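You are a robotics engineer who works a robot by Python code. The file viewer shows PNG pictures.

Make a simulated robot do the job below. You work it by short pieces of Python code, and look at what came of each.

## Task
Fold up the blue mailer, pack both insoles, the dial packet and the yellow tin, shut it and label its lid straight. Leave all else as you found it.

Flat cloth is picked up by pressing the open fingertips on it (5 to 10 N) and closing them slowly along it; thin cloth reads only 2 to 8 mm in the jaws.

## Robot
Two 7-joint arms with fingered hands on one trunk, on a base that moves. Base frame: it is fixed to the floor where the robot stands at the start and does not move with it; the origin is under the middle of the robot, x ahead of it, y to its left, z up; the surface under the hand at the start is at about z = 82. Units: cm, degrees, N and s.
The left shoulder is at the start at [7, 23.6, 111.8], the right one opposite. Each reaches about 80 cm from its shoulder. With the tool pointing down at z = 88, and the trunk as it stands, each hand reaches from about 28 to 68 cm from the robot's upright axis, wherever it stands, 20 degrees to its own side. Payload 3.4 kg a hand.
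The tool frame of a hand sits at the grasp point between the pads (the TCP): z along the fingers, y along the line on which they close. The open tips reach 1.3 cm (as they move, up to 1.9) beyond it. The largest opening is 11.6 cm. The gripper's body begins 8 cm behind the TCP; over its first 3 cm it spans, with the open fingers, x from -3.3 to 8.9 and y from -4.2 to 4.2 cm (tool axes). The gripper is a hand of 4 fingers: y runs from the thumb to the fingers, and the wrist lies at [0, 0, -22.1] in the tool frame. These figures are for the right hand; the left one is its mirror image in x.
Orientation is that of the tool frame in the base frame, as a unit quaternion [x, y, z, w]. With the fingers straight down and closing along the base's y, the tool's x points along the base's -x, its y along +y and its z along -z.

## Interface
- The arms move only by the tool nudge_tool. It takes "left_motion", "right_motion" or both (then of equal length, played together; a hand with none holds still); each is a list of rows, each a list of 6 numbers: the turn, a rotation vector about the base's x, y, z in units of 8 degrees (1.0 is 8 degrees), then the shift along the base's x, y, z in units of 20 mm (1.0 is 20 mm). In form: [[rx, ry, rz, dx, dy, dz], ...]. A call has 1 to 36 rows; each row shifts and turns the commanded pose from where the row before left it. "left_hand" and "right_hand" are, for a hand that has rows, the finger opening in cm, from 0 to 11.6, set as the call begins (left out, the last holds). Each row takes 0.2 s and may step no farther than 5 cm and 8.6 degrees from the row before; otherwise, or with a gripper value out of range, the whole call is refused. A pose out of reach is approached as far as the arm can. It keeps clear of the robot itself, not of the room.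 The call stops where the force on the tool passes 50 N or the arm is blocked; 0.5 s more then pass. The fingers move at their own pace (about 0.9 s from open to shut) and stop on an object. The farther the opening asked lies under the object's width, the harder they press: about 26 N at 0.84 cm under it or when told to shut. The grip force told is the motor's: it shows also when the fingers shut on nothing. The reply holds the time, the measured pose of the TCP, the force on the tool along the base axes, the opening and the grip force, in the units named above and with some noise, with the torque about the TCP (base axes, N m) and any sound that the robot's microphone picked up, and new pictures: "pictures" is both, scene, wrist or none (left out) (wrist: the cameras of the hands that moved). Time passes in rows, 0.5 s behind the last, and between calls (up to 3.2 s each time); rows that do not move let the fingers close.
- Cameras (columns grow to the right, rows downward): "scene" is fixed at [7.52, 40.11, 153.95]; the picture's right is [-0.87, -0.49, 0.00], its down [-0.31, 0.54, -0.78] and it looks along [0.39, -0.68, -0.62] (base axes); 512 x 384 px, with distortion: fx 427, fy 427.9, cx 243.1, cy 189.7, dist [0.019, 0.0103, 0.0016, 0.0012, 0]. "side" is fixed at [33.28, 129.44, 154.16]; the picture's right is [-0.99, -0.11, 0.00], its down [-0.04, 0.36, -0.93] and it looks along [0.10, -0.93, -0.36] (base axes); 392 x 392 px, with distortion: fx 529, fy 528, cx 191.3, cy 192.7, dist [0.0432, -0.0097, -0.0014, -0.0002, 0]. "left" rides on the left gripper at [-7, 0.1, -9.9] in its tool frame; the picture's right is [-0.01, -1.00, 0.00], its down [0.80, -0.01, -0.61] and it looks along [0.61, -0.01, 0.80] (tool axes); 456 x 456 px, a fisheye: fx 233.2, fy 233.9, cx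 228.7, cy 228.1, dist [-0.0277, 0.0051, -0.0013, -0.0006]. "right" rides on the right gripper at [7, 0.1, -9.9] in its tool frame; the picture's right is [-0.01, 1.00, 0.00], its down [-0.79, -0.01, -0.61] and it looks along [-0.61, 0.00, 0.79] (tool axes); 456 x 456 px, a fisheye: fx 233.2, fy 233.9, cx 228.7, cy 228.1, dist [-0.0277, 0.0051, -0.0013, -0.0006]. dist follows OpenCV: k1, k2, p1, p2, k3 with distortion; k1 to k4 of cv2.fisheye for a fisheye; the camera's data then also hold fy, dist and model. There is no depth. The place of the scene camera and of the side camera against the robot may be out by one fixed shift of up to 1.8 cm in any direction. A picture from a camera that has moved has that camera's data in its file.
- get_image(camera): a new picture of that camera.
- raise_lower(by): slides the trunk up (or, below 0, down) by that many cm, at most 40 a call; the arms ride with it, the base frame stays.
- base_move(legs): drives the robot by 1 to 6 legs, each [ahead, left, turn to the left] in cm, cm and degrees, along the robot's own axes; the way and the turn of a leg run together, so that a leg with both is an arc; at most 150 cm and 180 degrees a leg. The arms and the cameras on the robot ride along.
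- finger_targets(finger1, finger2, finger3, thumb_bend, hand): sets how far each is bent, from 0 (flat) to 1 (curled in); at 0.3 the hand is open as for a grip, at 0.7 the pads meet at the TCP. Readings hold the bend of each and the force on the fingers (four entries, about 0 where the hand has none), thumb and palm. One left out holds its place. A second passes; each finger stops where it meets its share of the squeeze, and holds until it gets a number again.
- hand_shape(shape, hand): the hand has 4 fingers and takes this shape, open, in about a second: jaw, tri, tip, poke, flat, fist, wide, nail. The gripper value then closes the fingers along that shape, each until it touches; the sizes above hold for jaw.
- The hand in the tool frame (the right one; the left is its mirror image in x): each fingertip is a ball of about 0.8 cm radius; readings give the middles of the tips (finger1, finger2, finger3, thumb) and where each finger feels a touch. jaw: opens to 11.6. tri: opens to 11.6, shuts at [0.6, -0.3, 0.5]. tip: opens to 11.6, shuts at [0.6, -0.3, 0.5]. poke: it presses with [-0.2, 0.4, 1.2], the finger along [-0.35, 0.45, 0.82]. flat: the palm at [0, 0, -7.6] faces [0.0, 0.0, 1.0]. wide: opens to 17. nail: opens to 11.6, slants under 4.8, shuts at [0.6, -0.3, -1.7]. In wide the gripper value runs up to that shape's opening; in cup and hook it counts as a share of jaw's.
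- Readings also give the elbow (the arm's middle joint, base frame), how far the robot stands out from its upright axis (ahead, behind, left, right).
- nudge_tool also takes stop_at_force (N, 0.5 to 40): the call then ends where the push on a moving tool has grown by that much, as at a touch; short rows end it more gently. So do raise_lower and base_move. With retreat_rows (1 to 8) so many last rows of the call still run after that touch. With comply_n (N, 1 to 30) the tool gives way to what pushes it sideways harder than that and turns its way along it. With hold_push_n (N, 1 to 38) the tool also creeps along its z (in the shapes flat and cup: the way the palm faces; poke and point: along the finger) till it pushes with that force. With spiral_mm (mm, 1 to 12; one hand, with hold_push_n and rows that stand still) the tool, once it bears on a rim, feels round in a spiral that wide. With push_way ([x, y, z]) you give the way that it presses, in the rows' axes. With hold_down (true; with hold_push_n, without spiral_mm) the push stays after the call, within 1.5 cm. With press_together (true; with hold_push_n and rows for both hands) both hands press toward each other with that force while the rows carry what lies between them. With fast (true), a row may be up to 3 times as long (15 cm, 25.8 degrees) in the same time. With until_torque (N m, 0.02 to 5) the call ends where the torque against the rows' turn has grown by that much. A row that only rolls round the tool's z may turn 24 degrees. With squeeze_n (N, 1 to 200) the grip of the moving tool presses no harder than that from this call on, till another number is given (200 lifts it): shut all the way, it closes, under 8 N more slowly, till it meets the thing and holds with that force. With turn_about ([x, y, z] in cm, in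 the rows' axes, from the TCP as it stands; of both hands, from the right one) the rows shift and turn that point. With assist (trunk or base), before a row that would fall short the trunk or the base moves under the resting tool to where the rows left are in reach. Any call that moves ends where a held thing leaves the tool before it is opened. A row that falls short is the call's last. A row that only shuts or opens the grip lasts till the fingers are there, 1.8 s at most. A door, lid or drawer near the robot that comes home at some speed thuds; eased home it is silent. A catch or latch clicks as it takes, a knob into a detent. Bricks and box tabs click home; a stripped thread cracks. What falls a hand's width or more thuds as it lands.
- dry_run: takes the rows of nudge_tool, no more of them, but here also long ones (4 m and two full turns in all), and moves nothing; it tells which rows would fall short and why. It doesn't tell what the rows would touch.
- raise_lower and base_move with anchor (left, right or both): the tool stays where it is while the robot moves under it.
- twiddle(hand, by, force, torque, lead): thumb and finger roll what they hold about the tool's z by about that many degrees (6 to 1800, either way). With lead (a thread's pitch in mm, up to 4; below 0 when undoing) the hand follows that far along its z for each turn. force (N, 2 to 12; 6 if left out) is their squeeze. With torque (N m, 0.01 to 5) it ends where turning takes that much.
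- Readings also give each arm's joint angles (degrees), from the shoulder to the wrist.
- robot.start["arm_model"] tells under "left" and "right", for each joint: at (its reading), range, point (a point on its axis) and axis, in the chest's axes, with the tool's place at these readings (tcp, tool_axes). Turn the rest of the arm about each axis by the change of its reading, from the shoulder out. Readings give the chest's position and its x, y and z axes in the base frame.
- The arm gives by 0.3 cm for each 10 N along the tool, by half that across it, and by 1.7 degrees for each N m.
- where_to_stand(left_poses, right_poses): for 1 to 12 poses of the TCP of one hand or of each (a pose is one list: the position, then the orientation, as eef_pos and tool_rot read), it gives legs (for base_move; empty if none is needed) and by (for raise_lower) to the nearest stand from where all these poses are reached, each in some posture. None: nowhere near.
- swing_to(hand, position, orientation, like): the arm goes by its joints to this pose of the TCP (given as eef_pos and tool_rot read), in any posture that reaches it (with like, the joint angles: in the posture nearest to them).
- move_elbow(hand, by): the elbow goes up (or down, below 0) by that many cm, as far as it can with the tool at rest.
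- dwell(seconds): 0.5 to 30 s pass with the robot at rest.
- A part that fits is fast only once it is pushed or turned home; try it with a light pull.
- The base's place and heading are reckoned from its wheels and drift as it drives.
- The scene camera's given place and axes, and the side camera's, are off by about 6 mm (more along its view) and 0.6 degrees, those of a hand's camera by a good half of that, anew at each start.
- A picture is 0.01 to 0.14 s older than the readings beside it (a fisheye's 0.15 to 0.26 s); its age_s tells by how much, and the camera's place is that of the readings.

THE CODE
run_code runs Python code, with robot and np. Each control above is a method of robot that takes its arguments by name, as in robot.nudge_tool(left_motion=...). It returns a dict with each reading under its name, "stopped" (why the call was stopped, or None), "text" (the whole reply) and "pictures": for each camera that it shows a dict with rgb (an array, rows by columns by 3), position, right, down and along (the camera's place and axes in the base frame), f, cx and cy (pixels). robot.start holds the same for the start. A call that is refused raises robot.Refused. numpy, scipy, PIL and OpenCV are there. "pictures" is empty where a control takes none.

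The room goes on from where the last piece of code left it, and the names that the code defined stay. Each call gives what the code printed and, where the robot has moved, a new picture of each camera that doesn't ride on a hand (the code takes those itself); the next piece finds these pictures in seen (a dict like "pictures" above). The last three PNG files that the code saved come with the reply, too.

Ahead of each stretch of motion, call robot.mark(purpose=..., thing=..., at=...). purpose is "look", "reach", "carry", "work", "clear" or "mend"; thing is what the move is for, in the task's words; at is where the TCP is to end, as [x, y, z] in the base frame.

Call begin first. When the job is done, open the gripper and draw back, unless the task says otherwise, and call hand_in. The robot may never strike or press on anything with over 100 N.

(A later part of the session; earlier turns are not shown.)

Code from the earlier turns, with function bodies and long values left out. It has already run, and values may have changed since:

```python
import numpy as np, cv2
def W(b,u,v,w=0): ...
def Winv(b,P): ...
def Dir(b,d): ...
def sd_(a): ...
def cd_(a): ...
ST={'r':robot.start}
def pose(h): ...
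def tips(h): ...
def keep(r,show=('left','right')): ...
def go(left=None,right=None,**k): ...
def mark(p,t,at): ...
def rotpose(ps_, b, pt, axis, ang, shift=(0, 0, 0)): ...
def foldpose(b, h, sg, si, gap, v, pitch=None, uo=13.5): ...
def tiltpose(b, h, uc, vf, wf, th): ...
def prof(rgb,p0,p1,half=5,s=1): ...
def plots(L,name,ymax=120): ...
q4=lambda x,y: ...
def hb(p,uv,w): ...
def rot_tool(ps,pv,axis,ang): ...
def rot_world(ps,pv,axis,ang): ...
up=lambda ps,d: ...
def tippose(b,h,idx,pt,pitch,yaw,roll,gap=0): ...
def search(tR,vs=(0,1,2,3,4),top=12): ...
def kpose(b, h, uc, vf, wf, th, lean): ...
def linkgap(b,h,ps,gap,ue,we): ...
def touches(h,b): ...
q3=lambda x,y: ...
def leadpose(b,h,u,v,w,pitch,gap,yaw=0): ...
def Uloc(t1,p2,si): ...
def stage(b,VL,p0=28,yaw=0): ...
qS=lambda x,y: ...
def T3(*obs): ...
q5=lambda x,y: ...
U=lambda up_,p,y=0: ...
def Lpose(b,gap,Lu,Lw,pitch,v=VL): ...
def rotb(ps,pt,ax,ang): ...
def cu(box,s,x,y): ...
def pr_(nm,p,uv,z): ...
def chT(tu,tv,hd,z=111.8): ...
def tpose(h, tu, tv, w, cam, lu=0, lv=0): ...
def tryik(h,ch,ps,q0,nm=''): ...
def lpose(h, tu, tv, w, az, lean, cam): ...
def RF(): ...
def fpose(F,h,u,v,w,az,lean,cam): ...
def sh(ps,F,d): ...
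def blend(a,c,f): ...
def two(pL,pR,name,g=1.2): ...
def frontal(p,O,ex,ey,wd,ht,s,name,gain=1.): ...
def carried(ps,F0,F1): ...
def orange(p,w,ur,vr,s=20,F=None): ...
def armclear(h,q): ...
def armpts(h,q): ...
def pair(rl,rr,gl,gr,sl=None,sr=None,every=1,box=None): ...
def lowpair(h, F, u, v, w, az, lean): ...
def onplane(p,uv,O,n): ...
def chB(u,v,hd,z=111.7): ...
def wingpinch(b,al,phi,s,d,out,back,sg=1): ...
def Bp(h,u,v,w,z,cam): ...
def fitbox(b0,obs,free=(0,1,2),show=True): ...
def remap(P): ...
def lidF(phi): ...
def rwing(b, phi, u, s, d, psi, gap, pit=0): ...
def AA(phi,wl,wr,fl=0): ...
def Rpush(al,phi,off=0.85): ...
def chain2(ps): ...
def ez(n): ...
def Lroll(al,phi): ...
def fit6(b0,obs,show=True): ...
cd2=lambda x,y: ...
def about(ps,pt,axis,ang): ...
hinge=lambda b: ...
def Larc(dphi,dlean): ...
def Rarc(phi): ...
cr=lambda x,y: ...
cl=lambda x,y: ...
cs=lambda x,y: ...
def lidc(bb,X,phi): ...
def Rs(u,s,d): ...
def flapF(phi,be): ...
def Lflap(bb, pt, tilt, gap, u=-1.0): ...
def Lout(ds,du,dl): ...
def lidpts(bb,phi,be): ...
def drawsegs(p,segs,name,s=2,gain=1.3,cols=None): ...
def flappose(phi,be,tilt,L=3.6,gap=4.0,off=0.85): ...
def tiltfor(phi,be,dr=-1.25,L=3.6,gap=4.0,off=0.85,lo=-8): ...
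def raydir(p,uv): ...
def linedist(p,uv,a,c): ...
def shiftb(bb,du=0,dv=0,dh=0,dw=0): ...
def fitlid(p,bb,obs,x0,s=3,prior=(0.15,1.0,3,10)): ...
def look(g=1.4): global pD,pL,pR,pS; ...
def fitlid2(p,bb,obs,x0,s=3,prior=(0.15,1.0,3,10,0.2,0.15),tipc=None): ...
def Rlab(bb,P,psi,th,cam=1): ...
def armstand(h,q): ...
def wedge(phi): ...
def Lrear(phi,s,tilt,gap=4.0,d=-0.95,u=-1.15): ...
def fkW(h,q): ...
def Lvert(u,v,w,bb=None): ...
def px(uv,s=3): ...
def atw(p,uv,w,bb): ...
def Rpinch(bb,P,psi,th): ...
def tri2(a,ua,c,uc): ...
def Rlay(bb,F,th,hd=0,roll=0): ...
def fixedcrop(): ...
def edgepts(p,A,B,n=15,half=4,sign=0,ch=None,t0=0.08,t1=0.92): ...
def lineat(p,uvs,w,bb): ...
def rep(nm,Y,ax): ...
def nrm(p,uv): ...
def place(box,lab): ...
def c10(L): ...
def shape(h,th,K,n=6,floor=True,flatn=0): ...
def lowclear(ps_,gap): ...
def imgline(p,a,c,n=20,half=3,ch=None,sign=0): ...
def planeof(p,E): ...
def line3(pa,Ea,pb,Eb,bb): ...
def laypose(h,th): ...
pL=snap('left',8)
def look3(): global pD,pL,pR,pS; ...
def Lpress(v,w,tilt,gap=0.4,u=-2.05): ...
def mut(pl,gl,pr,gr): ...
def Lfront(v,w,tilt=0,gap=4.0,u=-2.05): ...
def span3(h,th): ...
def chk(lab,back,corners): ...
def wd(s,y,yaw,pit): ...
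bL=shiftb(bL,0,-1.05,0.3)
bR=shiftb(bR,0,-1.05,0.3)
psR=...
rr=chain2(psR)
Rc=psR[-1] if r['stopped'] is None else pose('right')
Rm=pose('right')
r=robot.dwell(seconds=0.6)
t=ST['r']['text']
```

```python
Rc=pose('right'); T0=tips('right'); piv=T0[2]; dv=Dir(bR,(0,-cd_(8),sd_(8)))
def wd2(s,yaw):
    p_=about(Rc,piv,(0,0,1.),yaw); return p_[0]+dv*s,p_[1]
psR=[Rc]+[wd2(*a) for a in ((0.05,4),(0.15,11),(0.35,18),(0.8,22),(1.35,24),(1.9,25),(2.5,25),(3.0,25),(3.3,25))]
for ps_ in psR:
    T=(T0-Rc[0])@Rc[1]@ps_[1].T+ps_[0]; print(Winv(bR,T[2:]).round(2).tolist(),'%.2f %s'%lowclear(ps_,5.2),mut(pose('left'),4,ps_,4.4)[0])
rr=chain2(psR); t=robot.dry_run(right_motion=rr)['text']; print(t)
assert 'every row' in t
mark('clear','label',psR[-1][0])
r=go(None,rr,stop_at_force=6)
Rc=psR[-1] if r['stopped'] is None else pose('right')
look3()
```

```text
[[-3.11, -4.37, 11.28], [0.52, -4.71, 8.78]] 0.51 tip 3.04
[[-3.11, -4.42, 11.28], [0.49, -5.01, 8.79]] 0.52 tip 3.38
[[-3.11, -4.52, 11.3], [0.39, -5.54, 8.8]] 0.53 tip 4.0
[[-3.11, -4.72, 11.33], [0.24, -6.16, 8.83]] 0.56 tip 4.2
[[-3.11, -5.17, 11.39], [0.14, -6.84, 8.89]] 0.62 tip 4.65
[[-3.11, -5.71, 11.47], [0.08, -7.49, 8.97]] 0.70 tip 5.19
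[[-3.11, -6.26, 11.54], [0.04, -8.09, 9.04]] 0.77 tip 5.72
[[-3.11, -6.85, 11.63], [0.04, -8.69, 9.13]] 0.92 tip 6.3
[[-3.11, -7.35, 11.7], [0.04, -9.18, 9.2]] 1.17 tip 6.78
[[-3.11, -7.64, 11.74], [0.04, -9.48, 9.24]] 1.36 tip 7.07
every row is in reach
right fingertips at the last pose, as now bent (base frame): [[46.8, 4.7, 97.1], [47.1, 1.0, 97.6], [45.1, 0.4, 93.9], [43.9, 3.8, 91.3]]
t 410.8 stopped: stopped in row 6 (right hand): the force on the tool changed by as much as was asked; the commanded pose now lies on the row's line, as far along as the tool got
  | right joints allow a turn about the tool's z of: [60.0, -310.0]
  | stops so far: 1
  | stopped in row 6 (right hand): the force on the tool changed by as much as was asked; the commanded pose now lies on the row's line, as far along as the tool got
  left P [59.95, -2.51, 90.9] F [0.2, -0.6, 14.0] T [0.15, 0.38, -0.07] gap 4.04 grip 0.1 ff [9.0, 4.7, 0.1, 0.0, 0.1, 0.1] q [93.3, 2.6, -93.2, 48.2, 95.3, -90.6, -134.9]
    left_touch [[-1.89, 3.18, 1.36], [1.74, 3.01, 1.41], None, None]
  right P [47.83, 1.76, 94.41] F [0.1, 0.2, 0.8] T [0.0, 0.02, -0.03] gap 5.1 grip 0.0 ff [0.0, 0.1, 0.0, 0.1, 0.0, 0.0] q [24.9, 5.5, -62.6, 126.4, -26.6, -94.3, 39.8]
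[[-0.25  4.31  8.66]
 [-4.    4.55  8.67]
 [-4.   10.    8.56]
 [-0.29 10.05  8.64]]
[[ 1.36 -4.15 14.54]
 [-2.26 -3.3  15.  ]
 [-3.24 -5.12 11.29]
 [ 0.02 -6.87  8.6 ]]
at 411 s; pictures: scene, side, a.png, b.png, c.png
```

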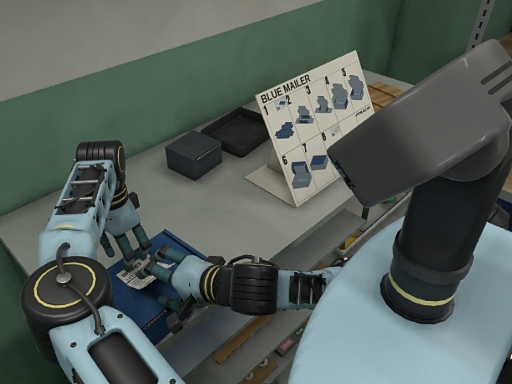

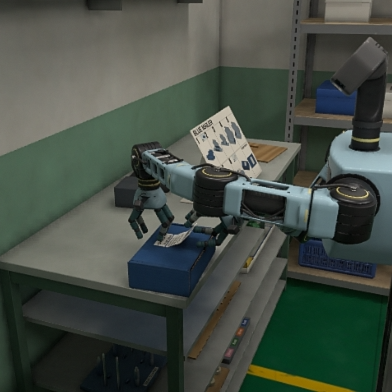

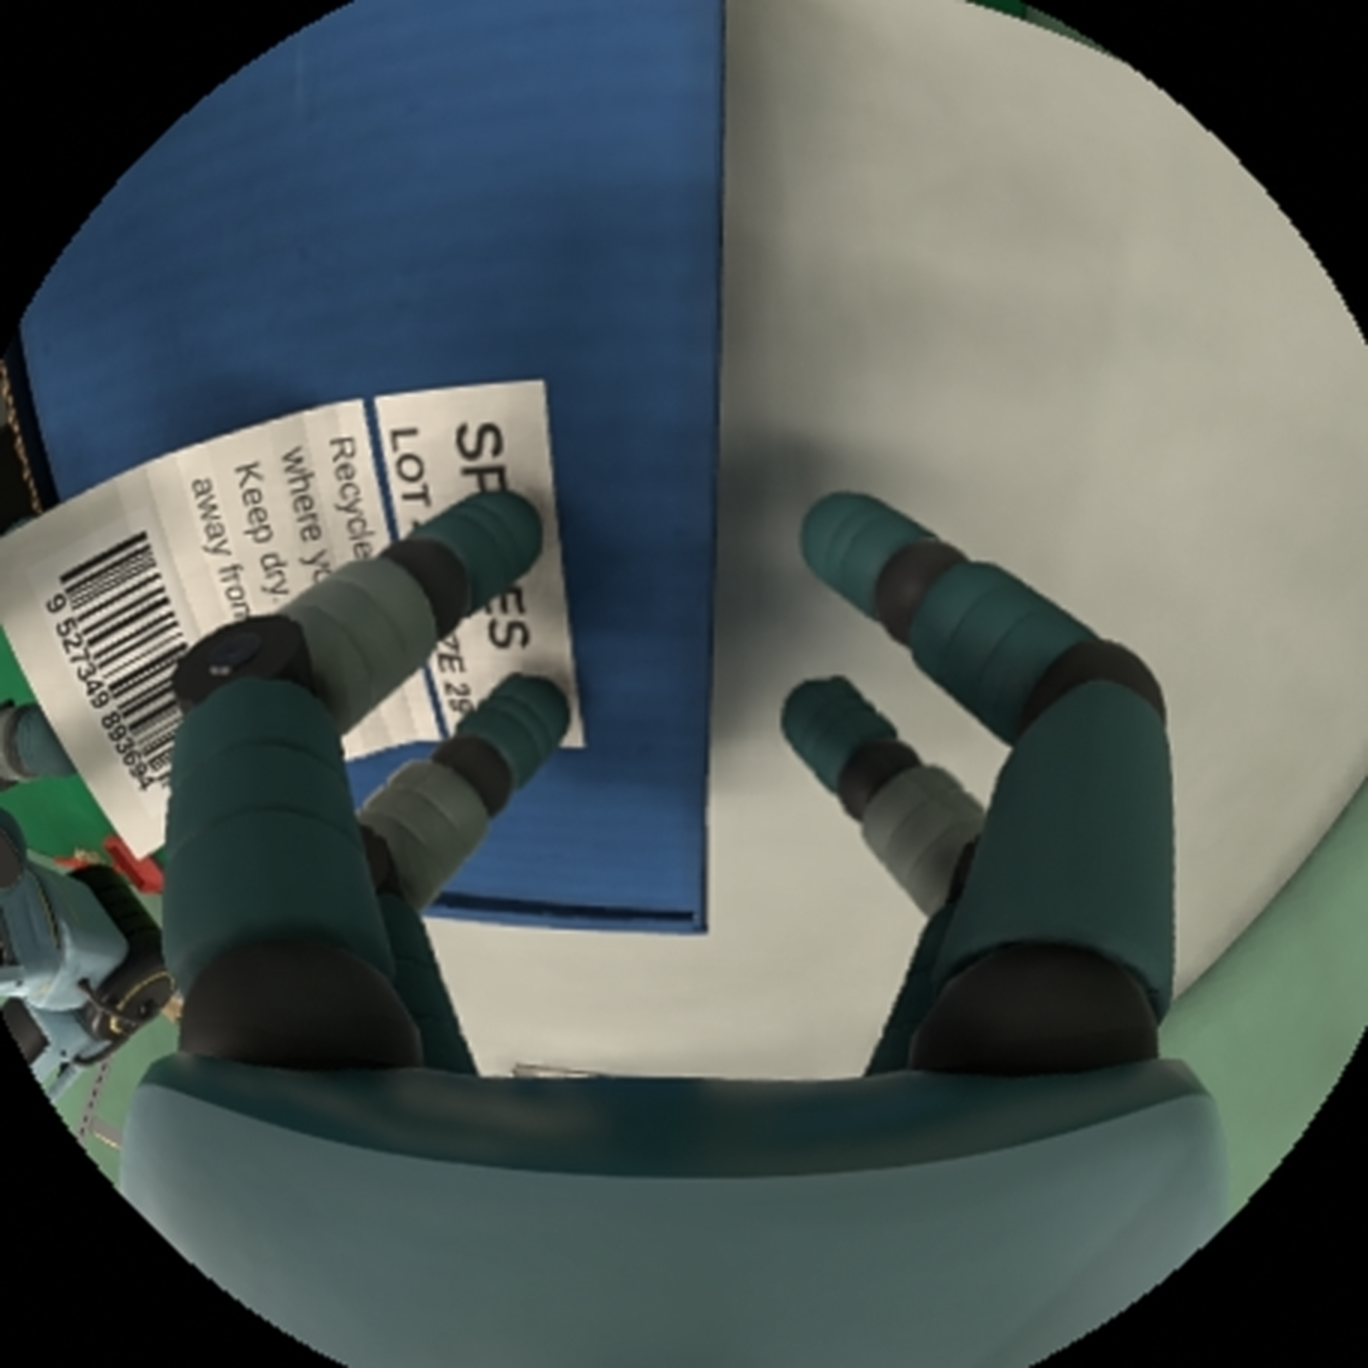

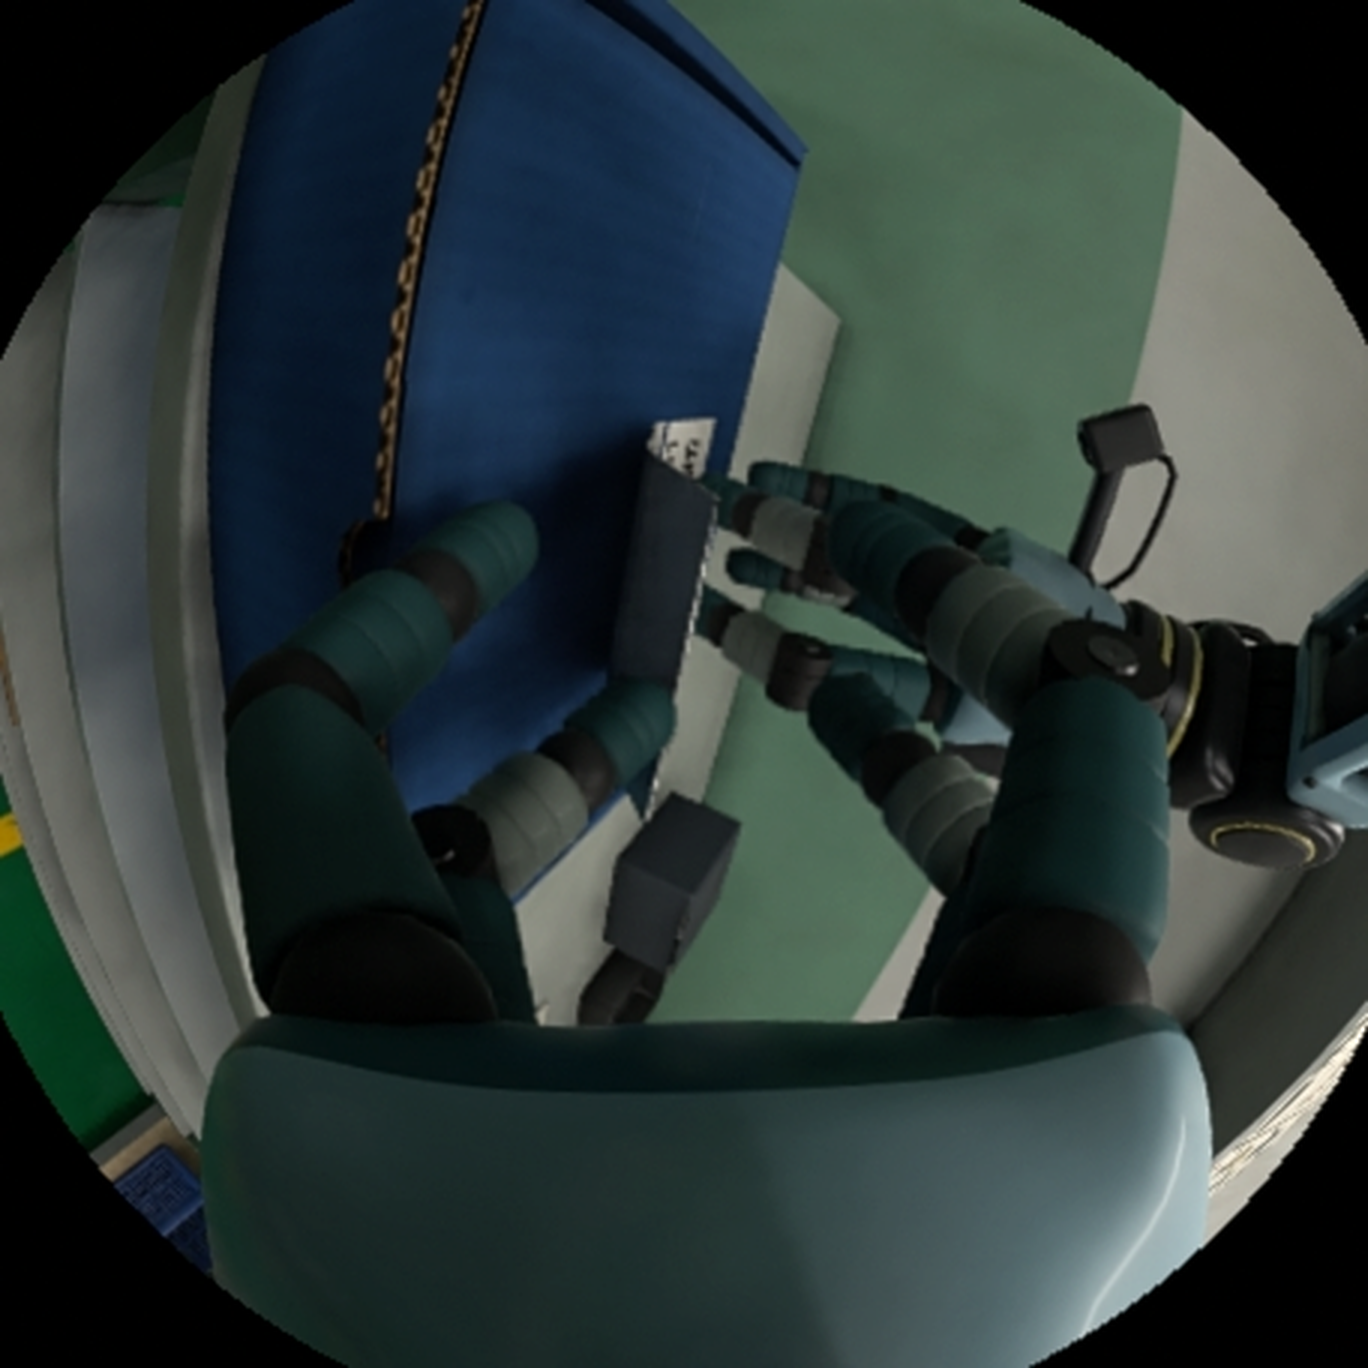

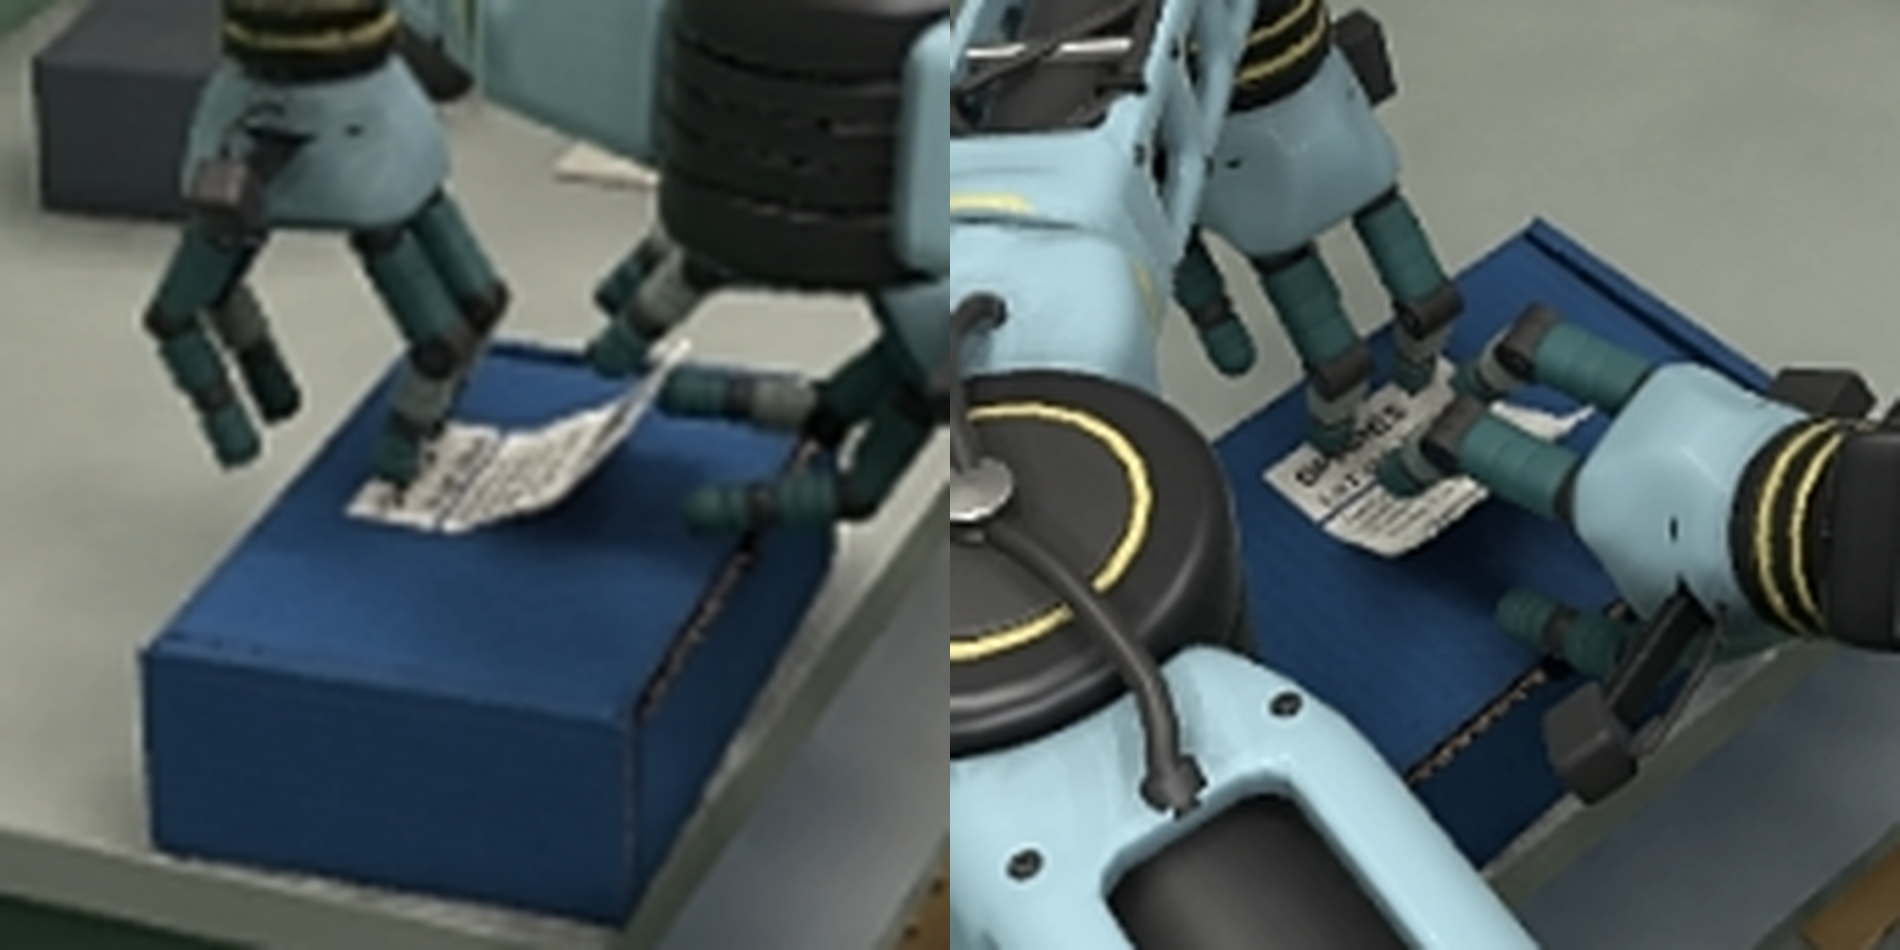

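```python
look3()
import inspect
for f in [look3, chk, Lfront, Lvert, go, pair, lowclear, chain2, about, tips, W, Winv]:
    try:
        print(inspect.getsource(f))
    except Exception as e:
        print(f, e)
```

```text
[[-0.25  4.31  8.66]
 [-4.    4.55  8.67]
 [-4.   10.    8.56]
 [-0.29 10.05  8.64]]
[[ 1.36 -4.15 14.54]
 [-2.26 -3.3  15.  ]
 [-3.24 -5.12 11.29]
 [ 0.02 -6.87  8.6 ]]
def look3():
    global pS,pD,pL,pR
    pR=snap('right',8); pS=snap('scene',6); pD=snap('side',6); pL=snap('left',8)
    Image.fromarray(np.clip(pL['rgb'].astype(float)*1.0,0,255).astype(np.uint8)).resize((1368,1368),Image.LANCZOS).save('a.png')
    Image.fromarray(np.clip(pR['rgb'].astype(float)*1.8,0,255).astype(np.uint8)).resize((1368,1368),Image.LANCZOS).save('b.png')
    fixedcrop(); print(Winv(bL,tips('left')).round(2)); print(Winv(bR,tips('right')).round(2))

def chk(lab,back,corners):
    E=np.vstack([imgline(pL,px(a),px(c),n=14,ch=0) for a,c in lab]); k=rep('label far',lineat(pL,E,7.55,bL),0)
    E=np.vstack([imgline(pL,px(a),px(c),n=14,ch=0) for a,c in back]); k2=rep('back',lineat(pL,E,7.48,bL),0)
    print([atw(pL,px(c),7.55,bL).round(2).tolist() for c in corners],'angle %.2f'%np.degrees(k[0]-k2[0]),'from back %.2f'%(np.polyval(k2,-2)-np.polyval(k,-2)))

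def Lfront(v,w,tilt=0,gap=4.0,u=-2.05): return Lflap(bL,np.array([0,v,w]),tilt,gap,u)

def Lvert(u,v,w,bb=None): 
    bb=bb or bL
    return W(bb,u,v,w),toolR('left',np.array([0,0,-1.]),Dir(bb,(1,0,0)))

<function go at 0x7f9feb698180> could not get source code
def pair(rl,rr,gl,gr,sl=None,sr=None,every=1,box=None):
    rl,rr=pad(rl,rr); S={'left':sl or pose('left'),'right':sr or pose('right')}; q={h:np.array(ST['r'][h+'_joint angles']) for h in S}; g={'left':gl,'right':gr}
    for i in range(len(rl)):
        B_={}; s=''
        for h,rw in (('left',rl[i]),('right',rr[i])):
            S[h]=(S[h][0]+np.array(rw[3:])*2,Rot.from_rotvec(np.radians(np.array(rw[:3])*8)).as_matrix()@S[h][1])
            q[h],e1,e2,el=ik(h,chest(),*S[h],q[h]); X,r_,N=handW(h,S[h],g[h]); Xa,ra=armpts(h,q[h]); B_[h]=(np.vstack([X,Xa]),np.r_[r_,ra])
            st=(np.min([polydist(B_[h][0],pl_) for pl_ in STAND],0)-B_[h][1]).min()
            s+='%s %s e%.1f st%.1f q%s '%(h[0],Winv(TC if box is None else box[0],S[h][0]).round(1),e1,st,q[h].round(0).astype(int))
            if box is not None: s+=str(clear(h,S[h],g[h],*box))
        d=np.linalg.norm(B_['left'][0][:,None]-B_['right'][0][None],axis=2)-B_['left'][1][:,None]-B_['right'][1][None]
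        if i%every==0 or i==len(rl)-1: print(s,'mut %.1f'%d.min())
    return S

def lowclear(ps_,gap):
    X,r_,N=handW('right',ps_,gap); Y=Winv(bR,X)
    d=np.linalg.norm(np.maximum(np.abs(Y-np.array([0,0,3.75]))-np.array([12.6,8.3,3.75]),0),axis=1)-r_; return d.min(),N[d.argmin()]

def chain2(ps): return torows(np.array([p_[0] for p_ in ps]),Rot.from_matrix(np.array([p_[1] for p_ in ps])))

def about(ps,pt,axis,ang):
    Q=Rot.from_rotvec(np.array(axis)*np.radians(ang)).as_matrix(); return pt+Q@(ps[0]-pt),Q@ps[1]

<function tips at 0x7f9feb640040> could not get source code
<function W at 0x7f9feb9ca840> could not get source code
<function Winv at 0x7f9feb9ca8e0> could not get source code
at 411 s; pictures: a.png, b.png, c.png
```

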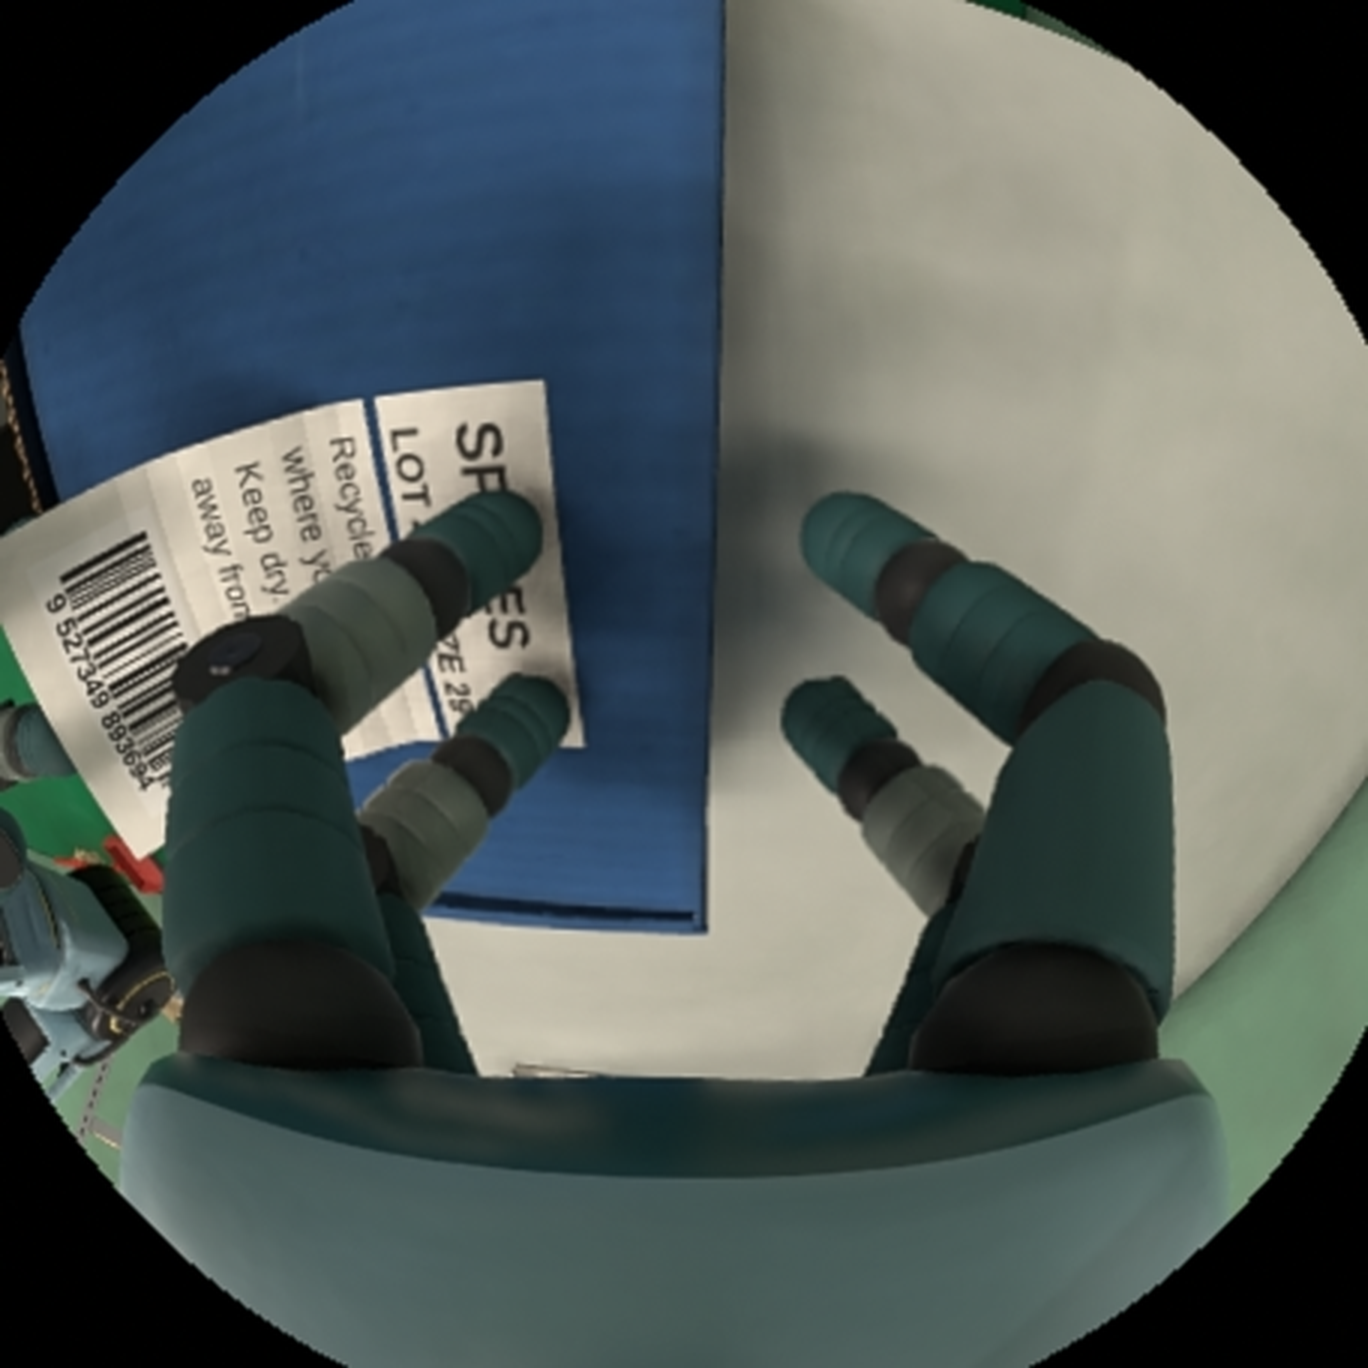

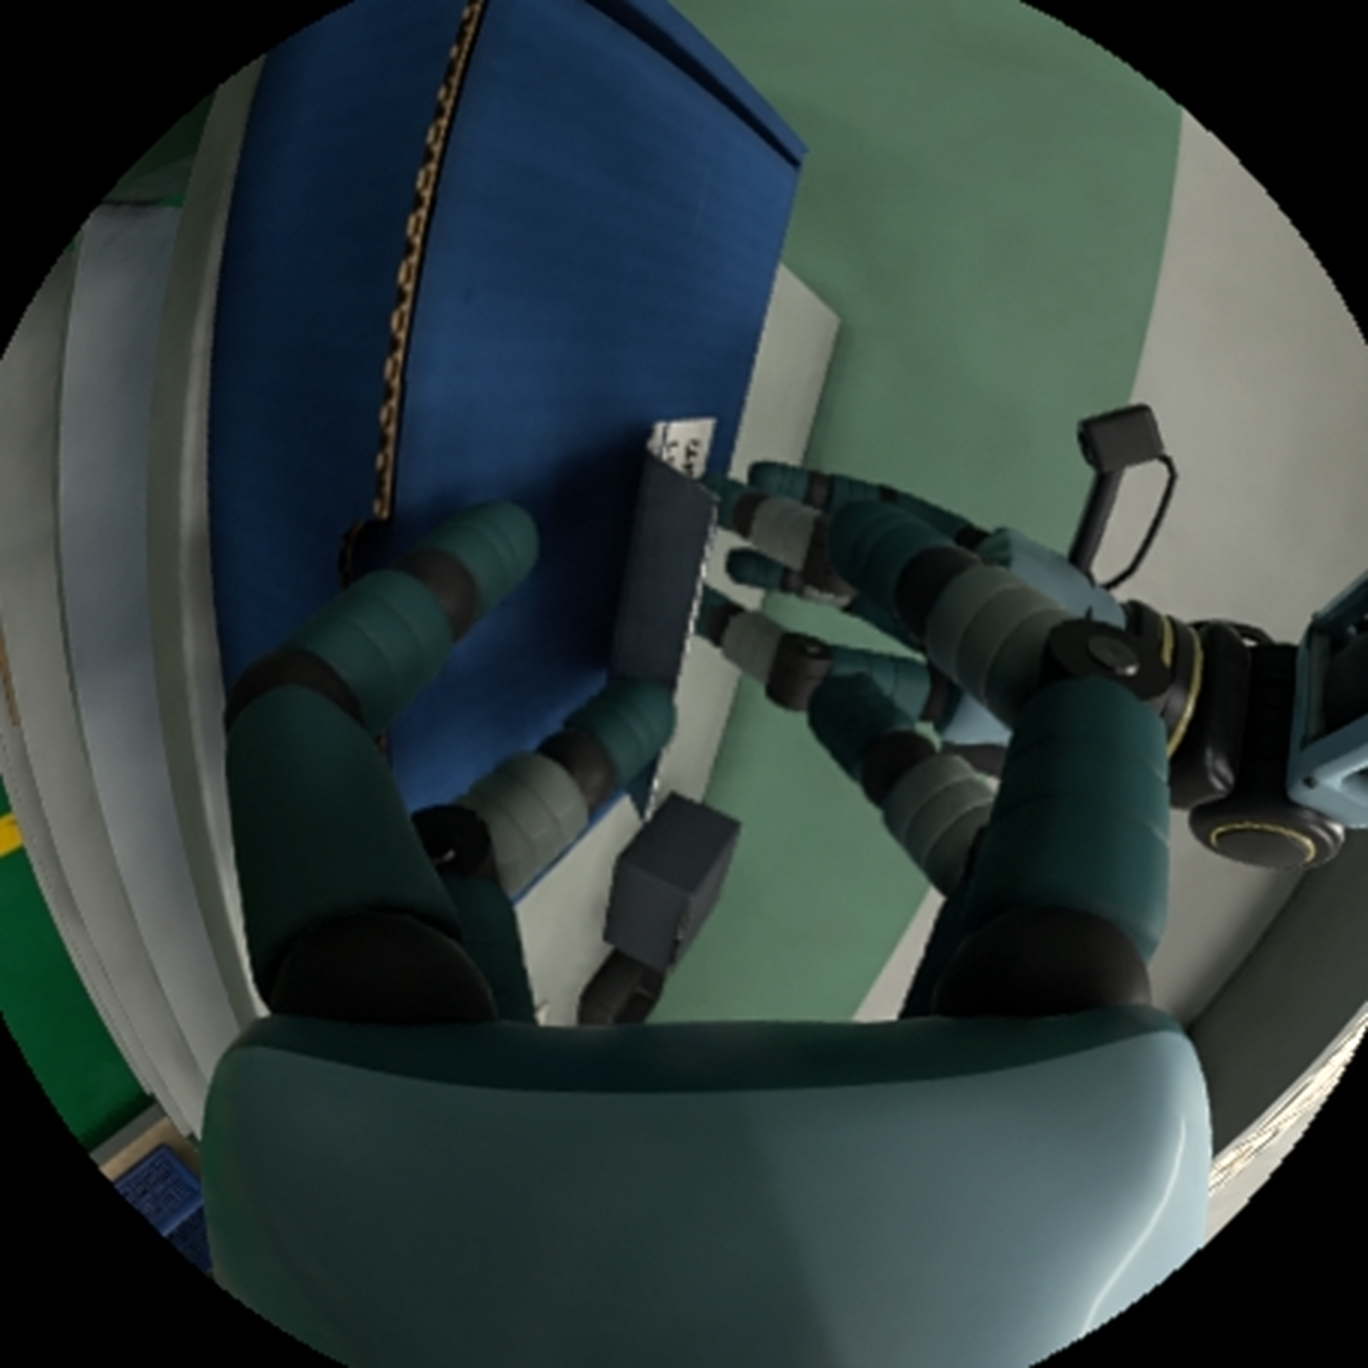

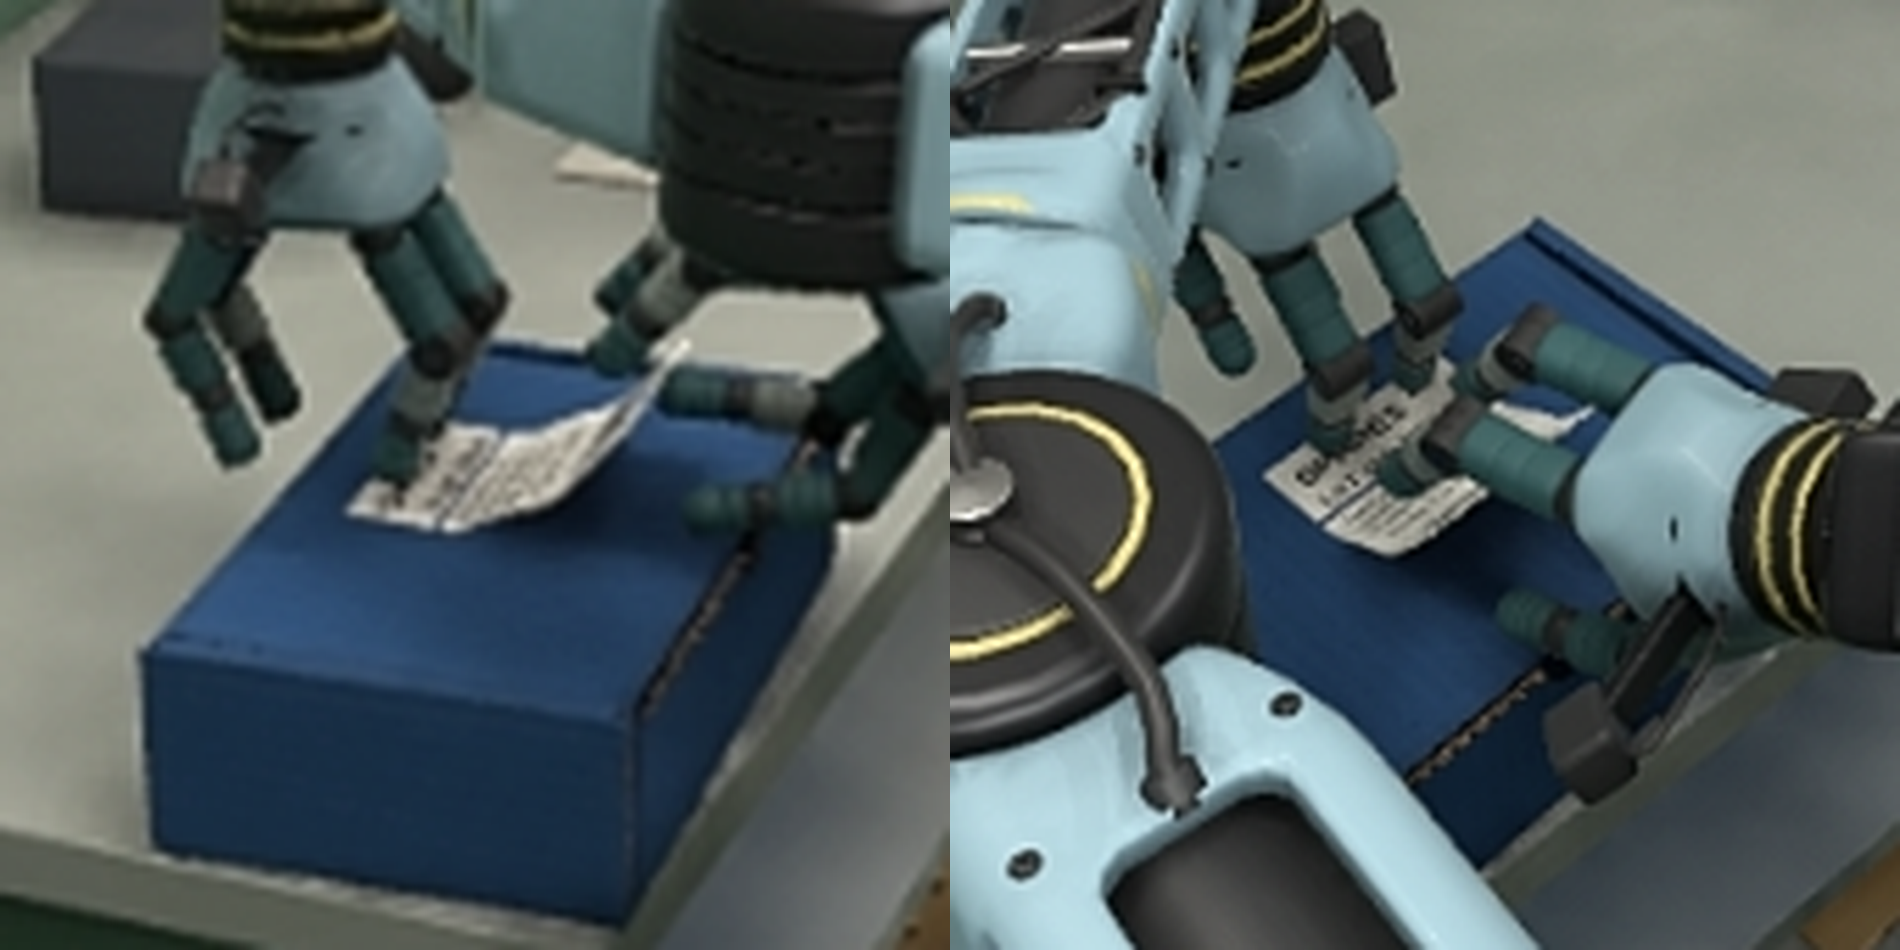

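```python
chk([((546,390),(556,490)),((560,540),(574,660))],[((722,30),(716,420)),((715,480),(707,880))],[(545,380),(585,745),(374,398),(445,740)])
E=imgline(pL,px((385,397)),px((535,382)),n=14,ch=0); rep('left edge',lineat(pL,E,7.55,bL),1)
print(ST['r']['text'])
```

```text
label far at0 5.17 slope -0.68 deg rms 0.007 range -3.5..1.8
back at0 7.89 slope 0.02 deg rms 0.018 range -10.4..7.6
[[1.92, 5.16, 7.55], [-5.65, 5.26, 7.55], [1.89, 2.17, 7.55], [-5.62, 2.11, 7.55]] angle -0.70 from back 2.70
left edge at0 1.89 slope 0.46 deg rms 0.003 range 2.4..5.0
clock: 410.8
left_eef_pos: [59.95, -2.51, 90.9]
left_tool_rot: [-0.624, 0.782, 0.007, -0.006]
left_force: [0.2, -0.6, 14.0]
left_still pressing with: 14
left_wrist_torque: [0.15, 0.38, -0.07]
left_finger_gap: 4.04
left_grasp_force: 0.1
left_shape: jaw
left_bend: [0.56, 0.57, 0.56, 0.56]
left_finger forces: [9.0, 4.7, 0.1, 0.0, 0.1, 0.1]
left_fingertips: [[-1.88, 2.92, 0.49], [1.87, 2.66, 0.47], [1.85, -2.79, 0.48], [-1.86, -2.82, 0.4]]
left_touch: [[-1.89, 3.18, 1.36], [1.74, 3.01, 1.41], -, -]
left_joint angles: [93.3, 2.6, -93.2, 48.2, 95.3, -90.6, -134.9]
left_elbow: [41.82, 21.57, 113.16]
right_eef_pos: [47.83, 1.76, 94.41]
right_tool_rot: [0.578, 0.625, 0.331, 0.407]
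right_force: [0.1, 0.2, 0.8]
right_wrist_torque: [0.0, 0.02, -0.03]
right_finger_gap: 5.1
right_grasp_force: 0.0
right_shape: fingers
right_bend: [0.55, 0.55, 0.68, 0.51]
right_finger forces: [0.0, 0.1, 0.0, 0.1, 0.0, 0.0]
right_fingertips: [[1.85, 3.01, 0.45], [-1.9, 3.03, 0.5], [-1.99, -1.22, 0.42], [1.88, -3.66, 0.53]]
right_joint angles: [24.9, 5.5, -62.6, 126.4, -26.6, -94.3, 39.8]
right_elbow: [17.47, -19.74, 87.29]
right joints allow a turn about the tool's z of: [60.0, -310.0]
trunk travel left (down, up): [-62.1, 31.9]
robot x, y, heading: [3.54, 7.7, -12.5]
stands out: [63.8, 26.3, 29.4, 31.2]
chest position: [3.56, 7.5, 111.53]
chest axes: [[0.9761, -0.2172, -0.0011], [0.2172, 0.9761, 0.0], [0.001, -0.0002, 1.0]]
stops so far: 1
stopped in row 6 (right hand): the force on the tool changed by as much as was asked; the commanded pose now lies on the row's line, as far along as the tool got
at 411 s; pictures: none, as the robot has not moved
```

```python
d=Dir(bR,(0,-1,0.04)); d/=np.linalg.norm(d)
steps=[0.15]*8+[0.25]*4+[0.4]*3
rr=[[0,0,0,*(d*s/2)] for s in steps]
print(sum(steps)); print(robot.dry_run(right_motion=rr)['text'][:400])
mark('clear','label',(pose('right')[0]+d*sum(steps)))
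r=go(None,rr,stop_at_force=1.5)
print(r['text'] if r else ST['r']['text'])
look3()
```

```text
3.4
every row is in reach
right fingertips at the last pose, as now bent (base frame): [[46.3, 4.7, 96.8], [46.3, 1.0, 97.3], [44.3, 0.5, 93.6], [43.3, 4.0, 91.0]]
t 414.4 stopped: None
  | right joints allow a turn about the tool's z of: [80.0, -310.0]
  | stops so far: 1
  left P [59.99, -2.67, 90.88] F [-0.5, 0.0, 14.1] T [0.19, 0.43, 0.05] gap 4.04 grip 0.0 ff [9.1, 4.9, 0.0, 0.1, 0.1, 0.0] q [93.2, 2.6, -93.2, 48.2, 95.3, -90.6, -134.7]
    left_touch [[-1.85, 3.08, 1.41], [1.83, 3.0, 1.39], None, None]
  right P [44.54, 2.58, 94.66] F [0.7, 0.7, -0.4] T [0.03, -0.04, -0.02] gap 5.13 grip 0.0 ff [0.0, 0.0, 0.0, 0.0, 0.0, 0.0] q [22.6, 5.2, -67.0, 130.7, -31.1, -98.5, 40.1]
clock: 414.4
left_eef_pos: [59.99, -2.67, 90.88]
left_tool_rot: [-0.624, 0.781, 0.008, -0.006]
left_force: [-0.5, 0.0, 14.1]
left_still pressing with: 14
left_wrist_torque: [0.19, 0.43, 0.05]
left_finger_gap: 4.04
left_grasp_force: 0.0
left_shape: jaw
left_bend: [0.56, 0.57, 0.56, 0.56]
left_finger forces: [9.1, 4.9, 0.0, 0.1, 0.1, 0.0]
left_fingertips: [[-1.88, 2.92, 0.49], [1.87, 2.66, 0.47], [1.85, -2.79, 0.48], [-1.86, -2.82, 0.4]]
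left_touch: [[-1.85, 3.08, 1.41], [1.83, 3.0, 1.39], -, -]
left_joint angles: [93.2, 2.6, -93.2, 48.2, 95.3, -90.6, -134.7]
left_elbow: [41.82, 21.57, 113.16]
right_eef_pos: [44.54, 2.58, 94.66]
right_tool_rot: [0.578, 0.625, 0.332, 0.407]
right_force: [0.7, 0.7, -0.4]
right_wrist_torque: [0.03, -0.04, -0.02]
right_finger_gap: 5.13
right_grasp_force: 0.0
right_shape: fingers
right_bend: [0.55, 0.55, 0.68, 0.5]
right_finger forces: [0.0, 0.0, 0.0, 0.0, 0.0, 0.0]
right_fingertips: [[1.85, 3.01, 0.45], [-1.9, 3.03, 0.5], [-1.99, -1.22, 0.42], [1.95, -3.64, 0.48]]
right_joint angles: [22.6, 5.2, -67.0, 130.7, -31.1, -98.5, 40.1]
right_elbow: [16.62, -19.21, 86.51]
right joints allow a turn about the tool's z of: [80.0, -310.0]
trunk travel left (down, up): [-62.1, 31.9]
robot x, y, heading: [3.54, 7.7, -12.5]
stands out: [63.7, 26.3, 29.4, 31.0]
chest position: [3.55, 7.57, 111.49]
chest axes: [[0.9761, -0.2172, -0.0007], [0.2172, 0.9761, 0.0], [0.0007, -0.0002, 1.0]]
stops so far: 1
[[-0.4   4.38  8.64]
 [-4.15  4.63  8.65]
 [-4.14 10.08  8.54]
 [-0.43 10.12  8.62]]
[[  1.45  -7.54  14.79]
 [ -2.17  -6.69  15.25]
 [ -3.14  -8.51  11.54]
 [  0.18 -10.31   8.88]]
at 414 s; pictures: scene, side, a.png, b.png, c.png
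```

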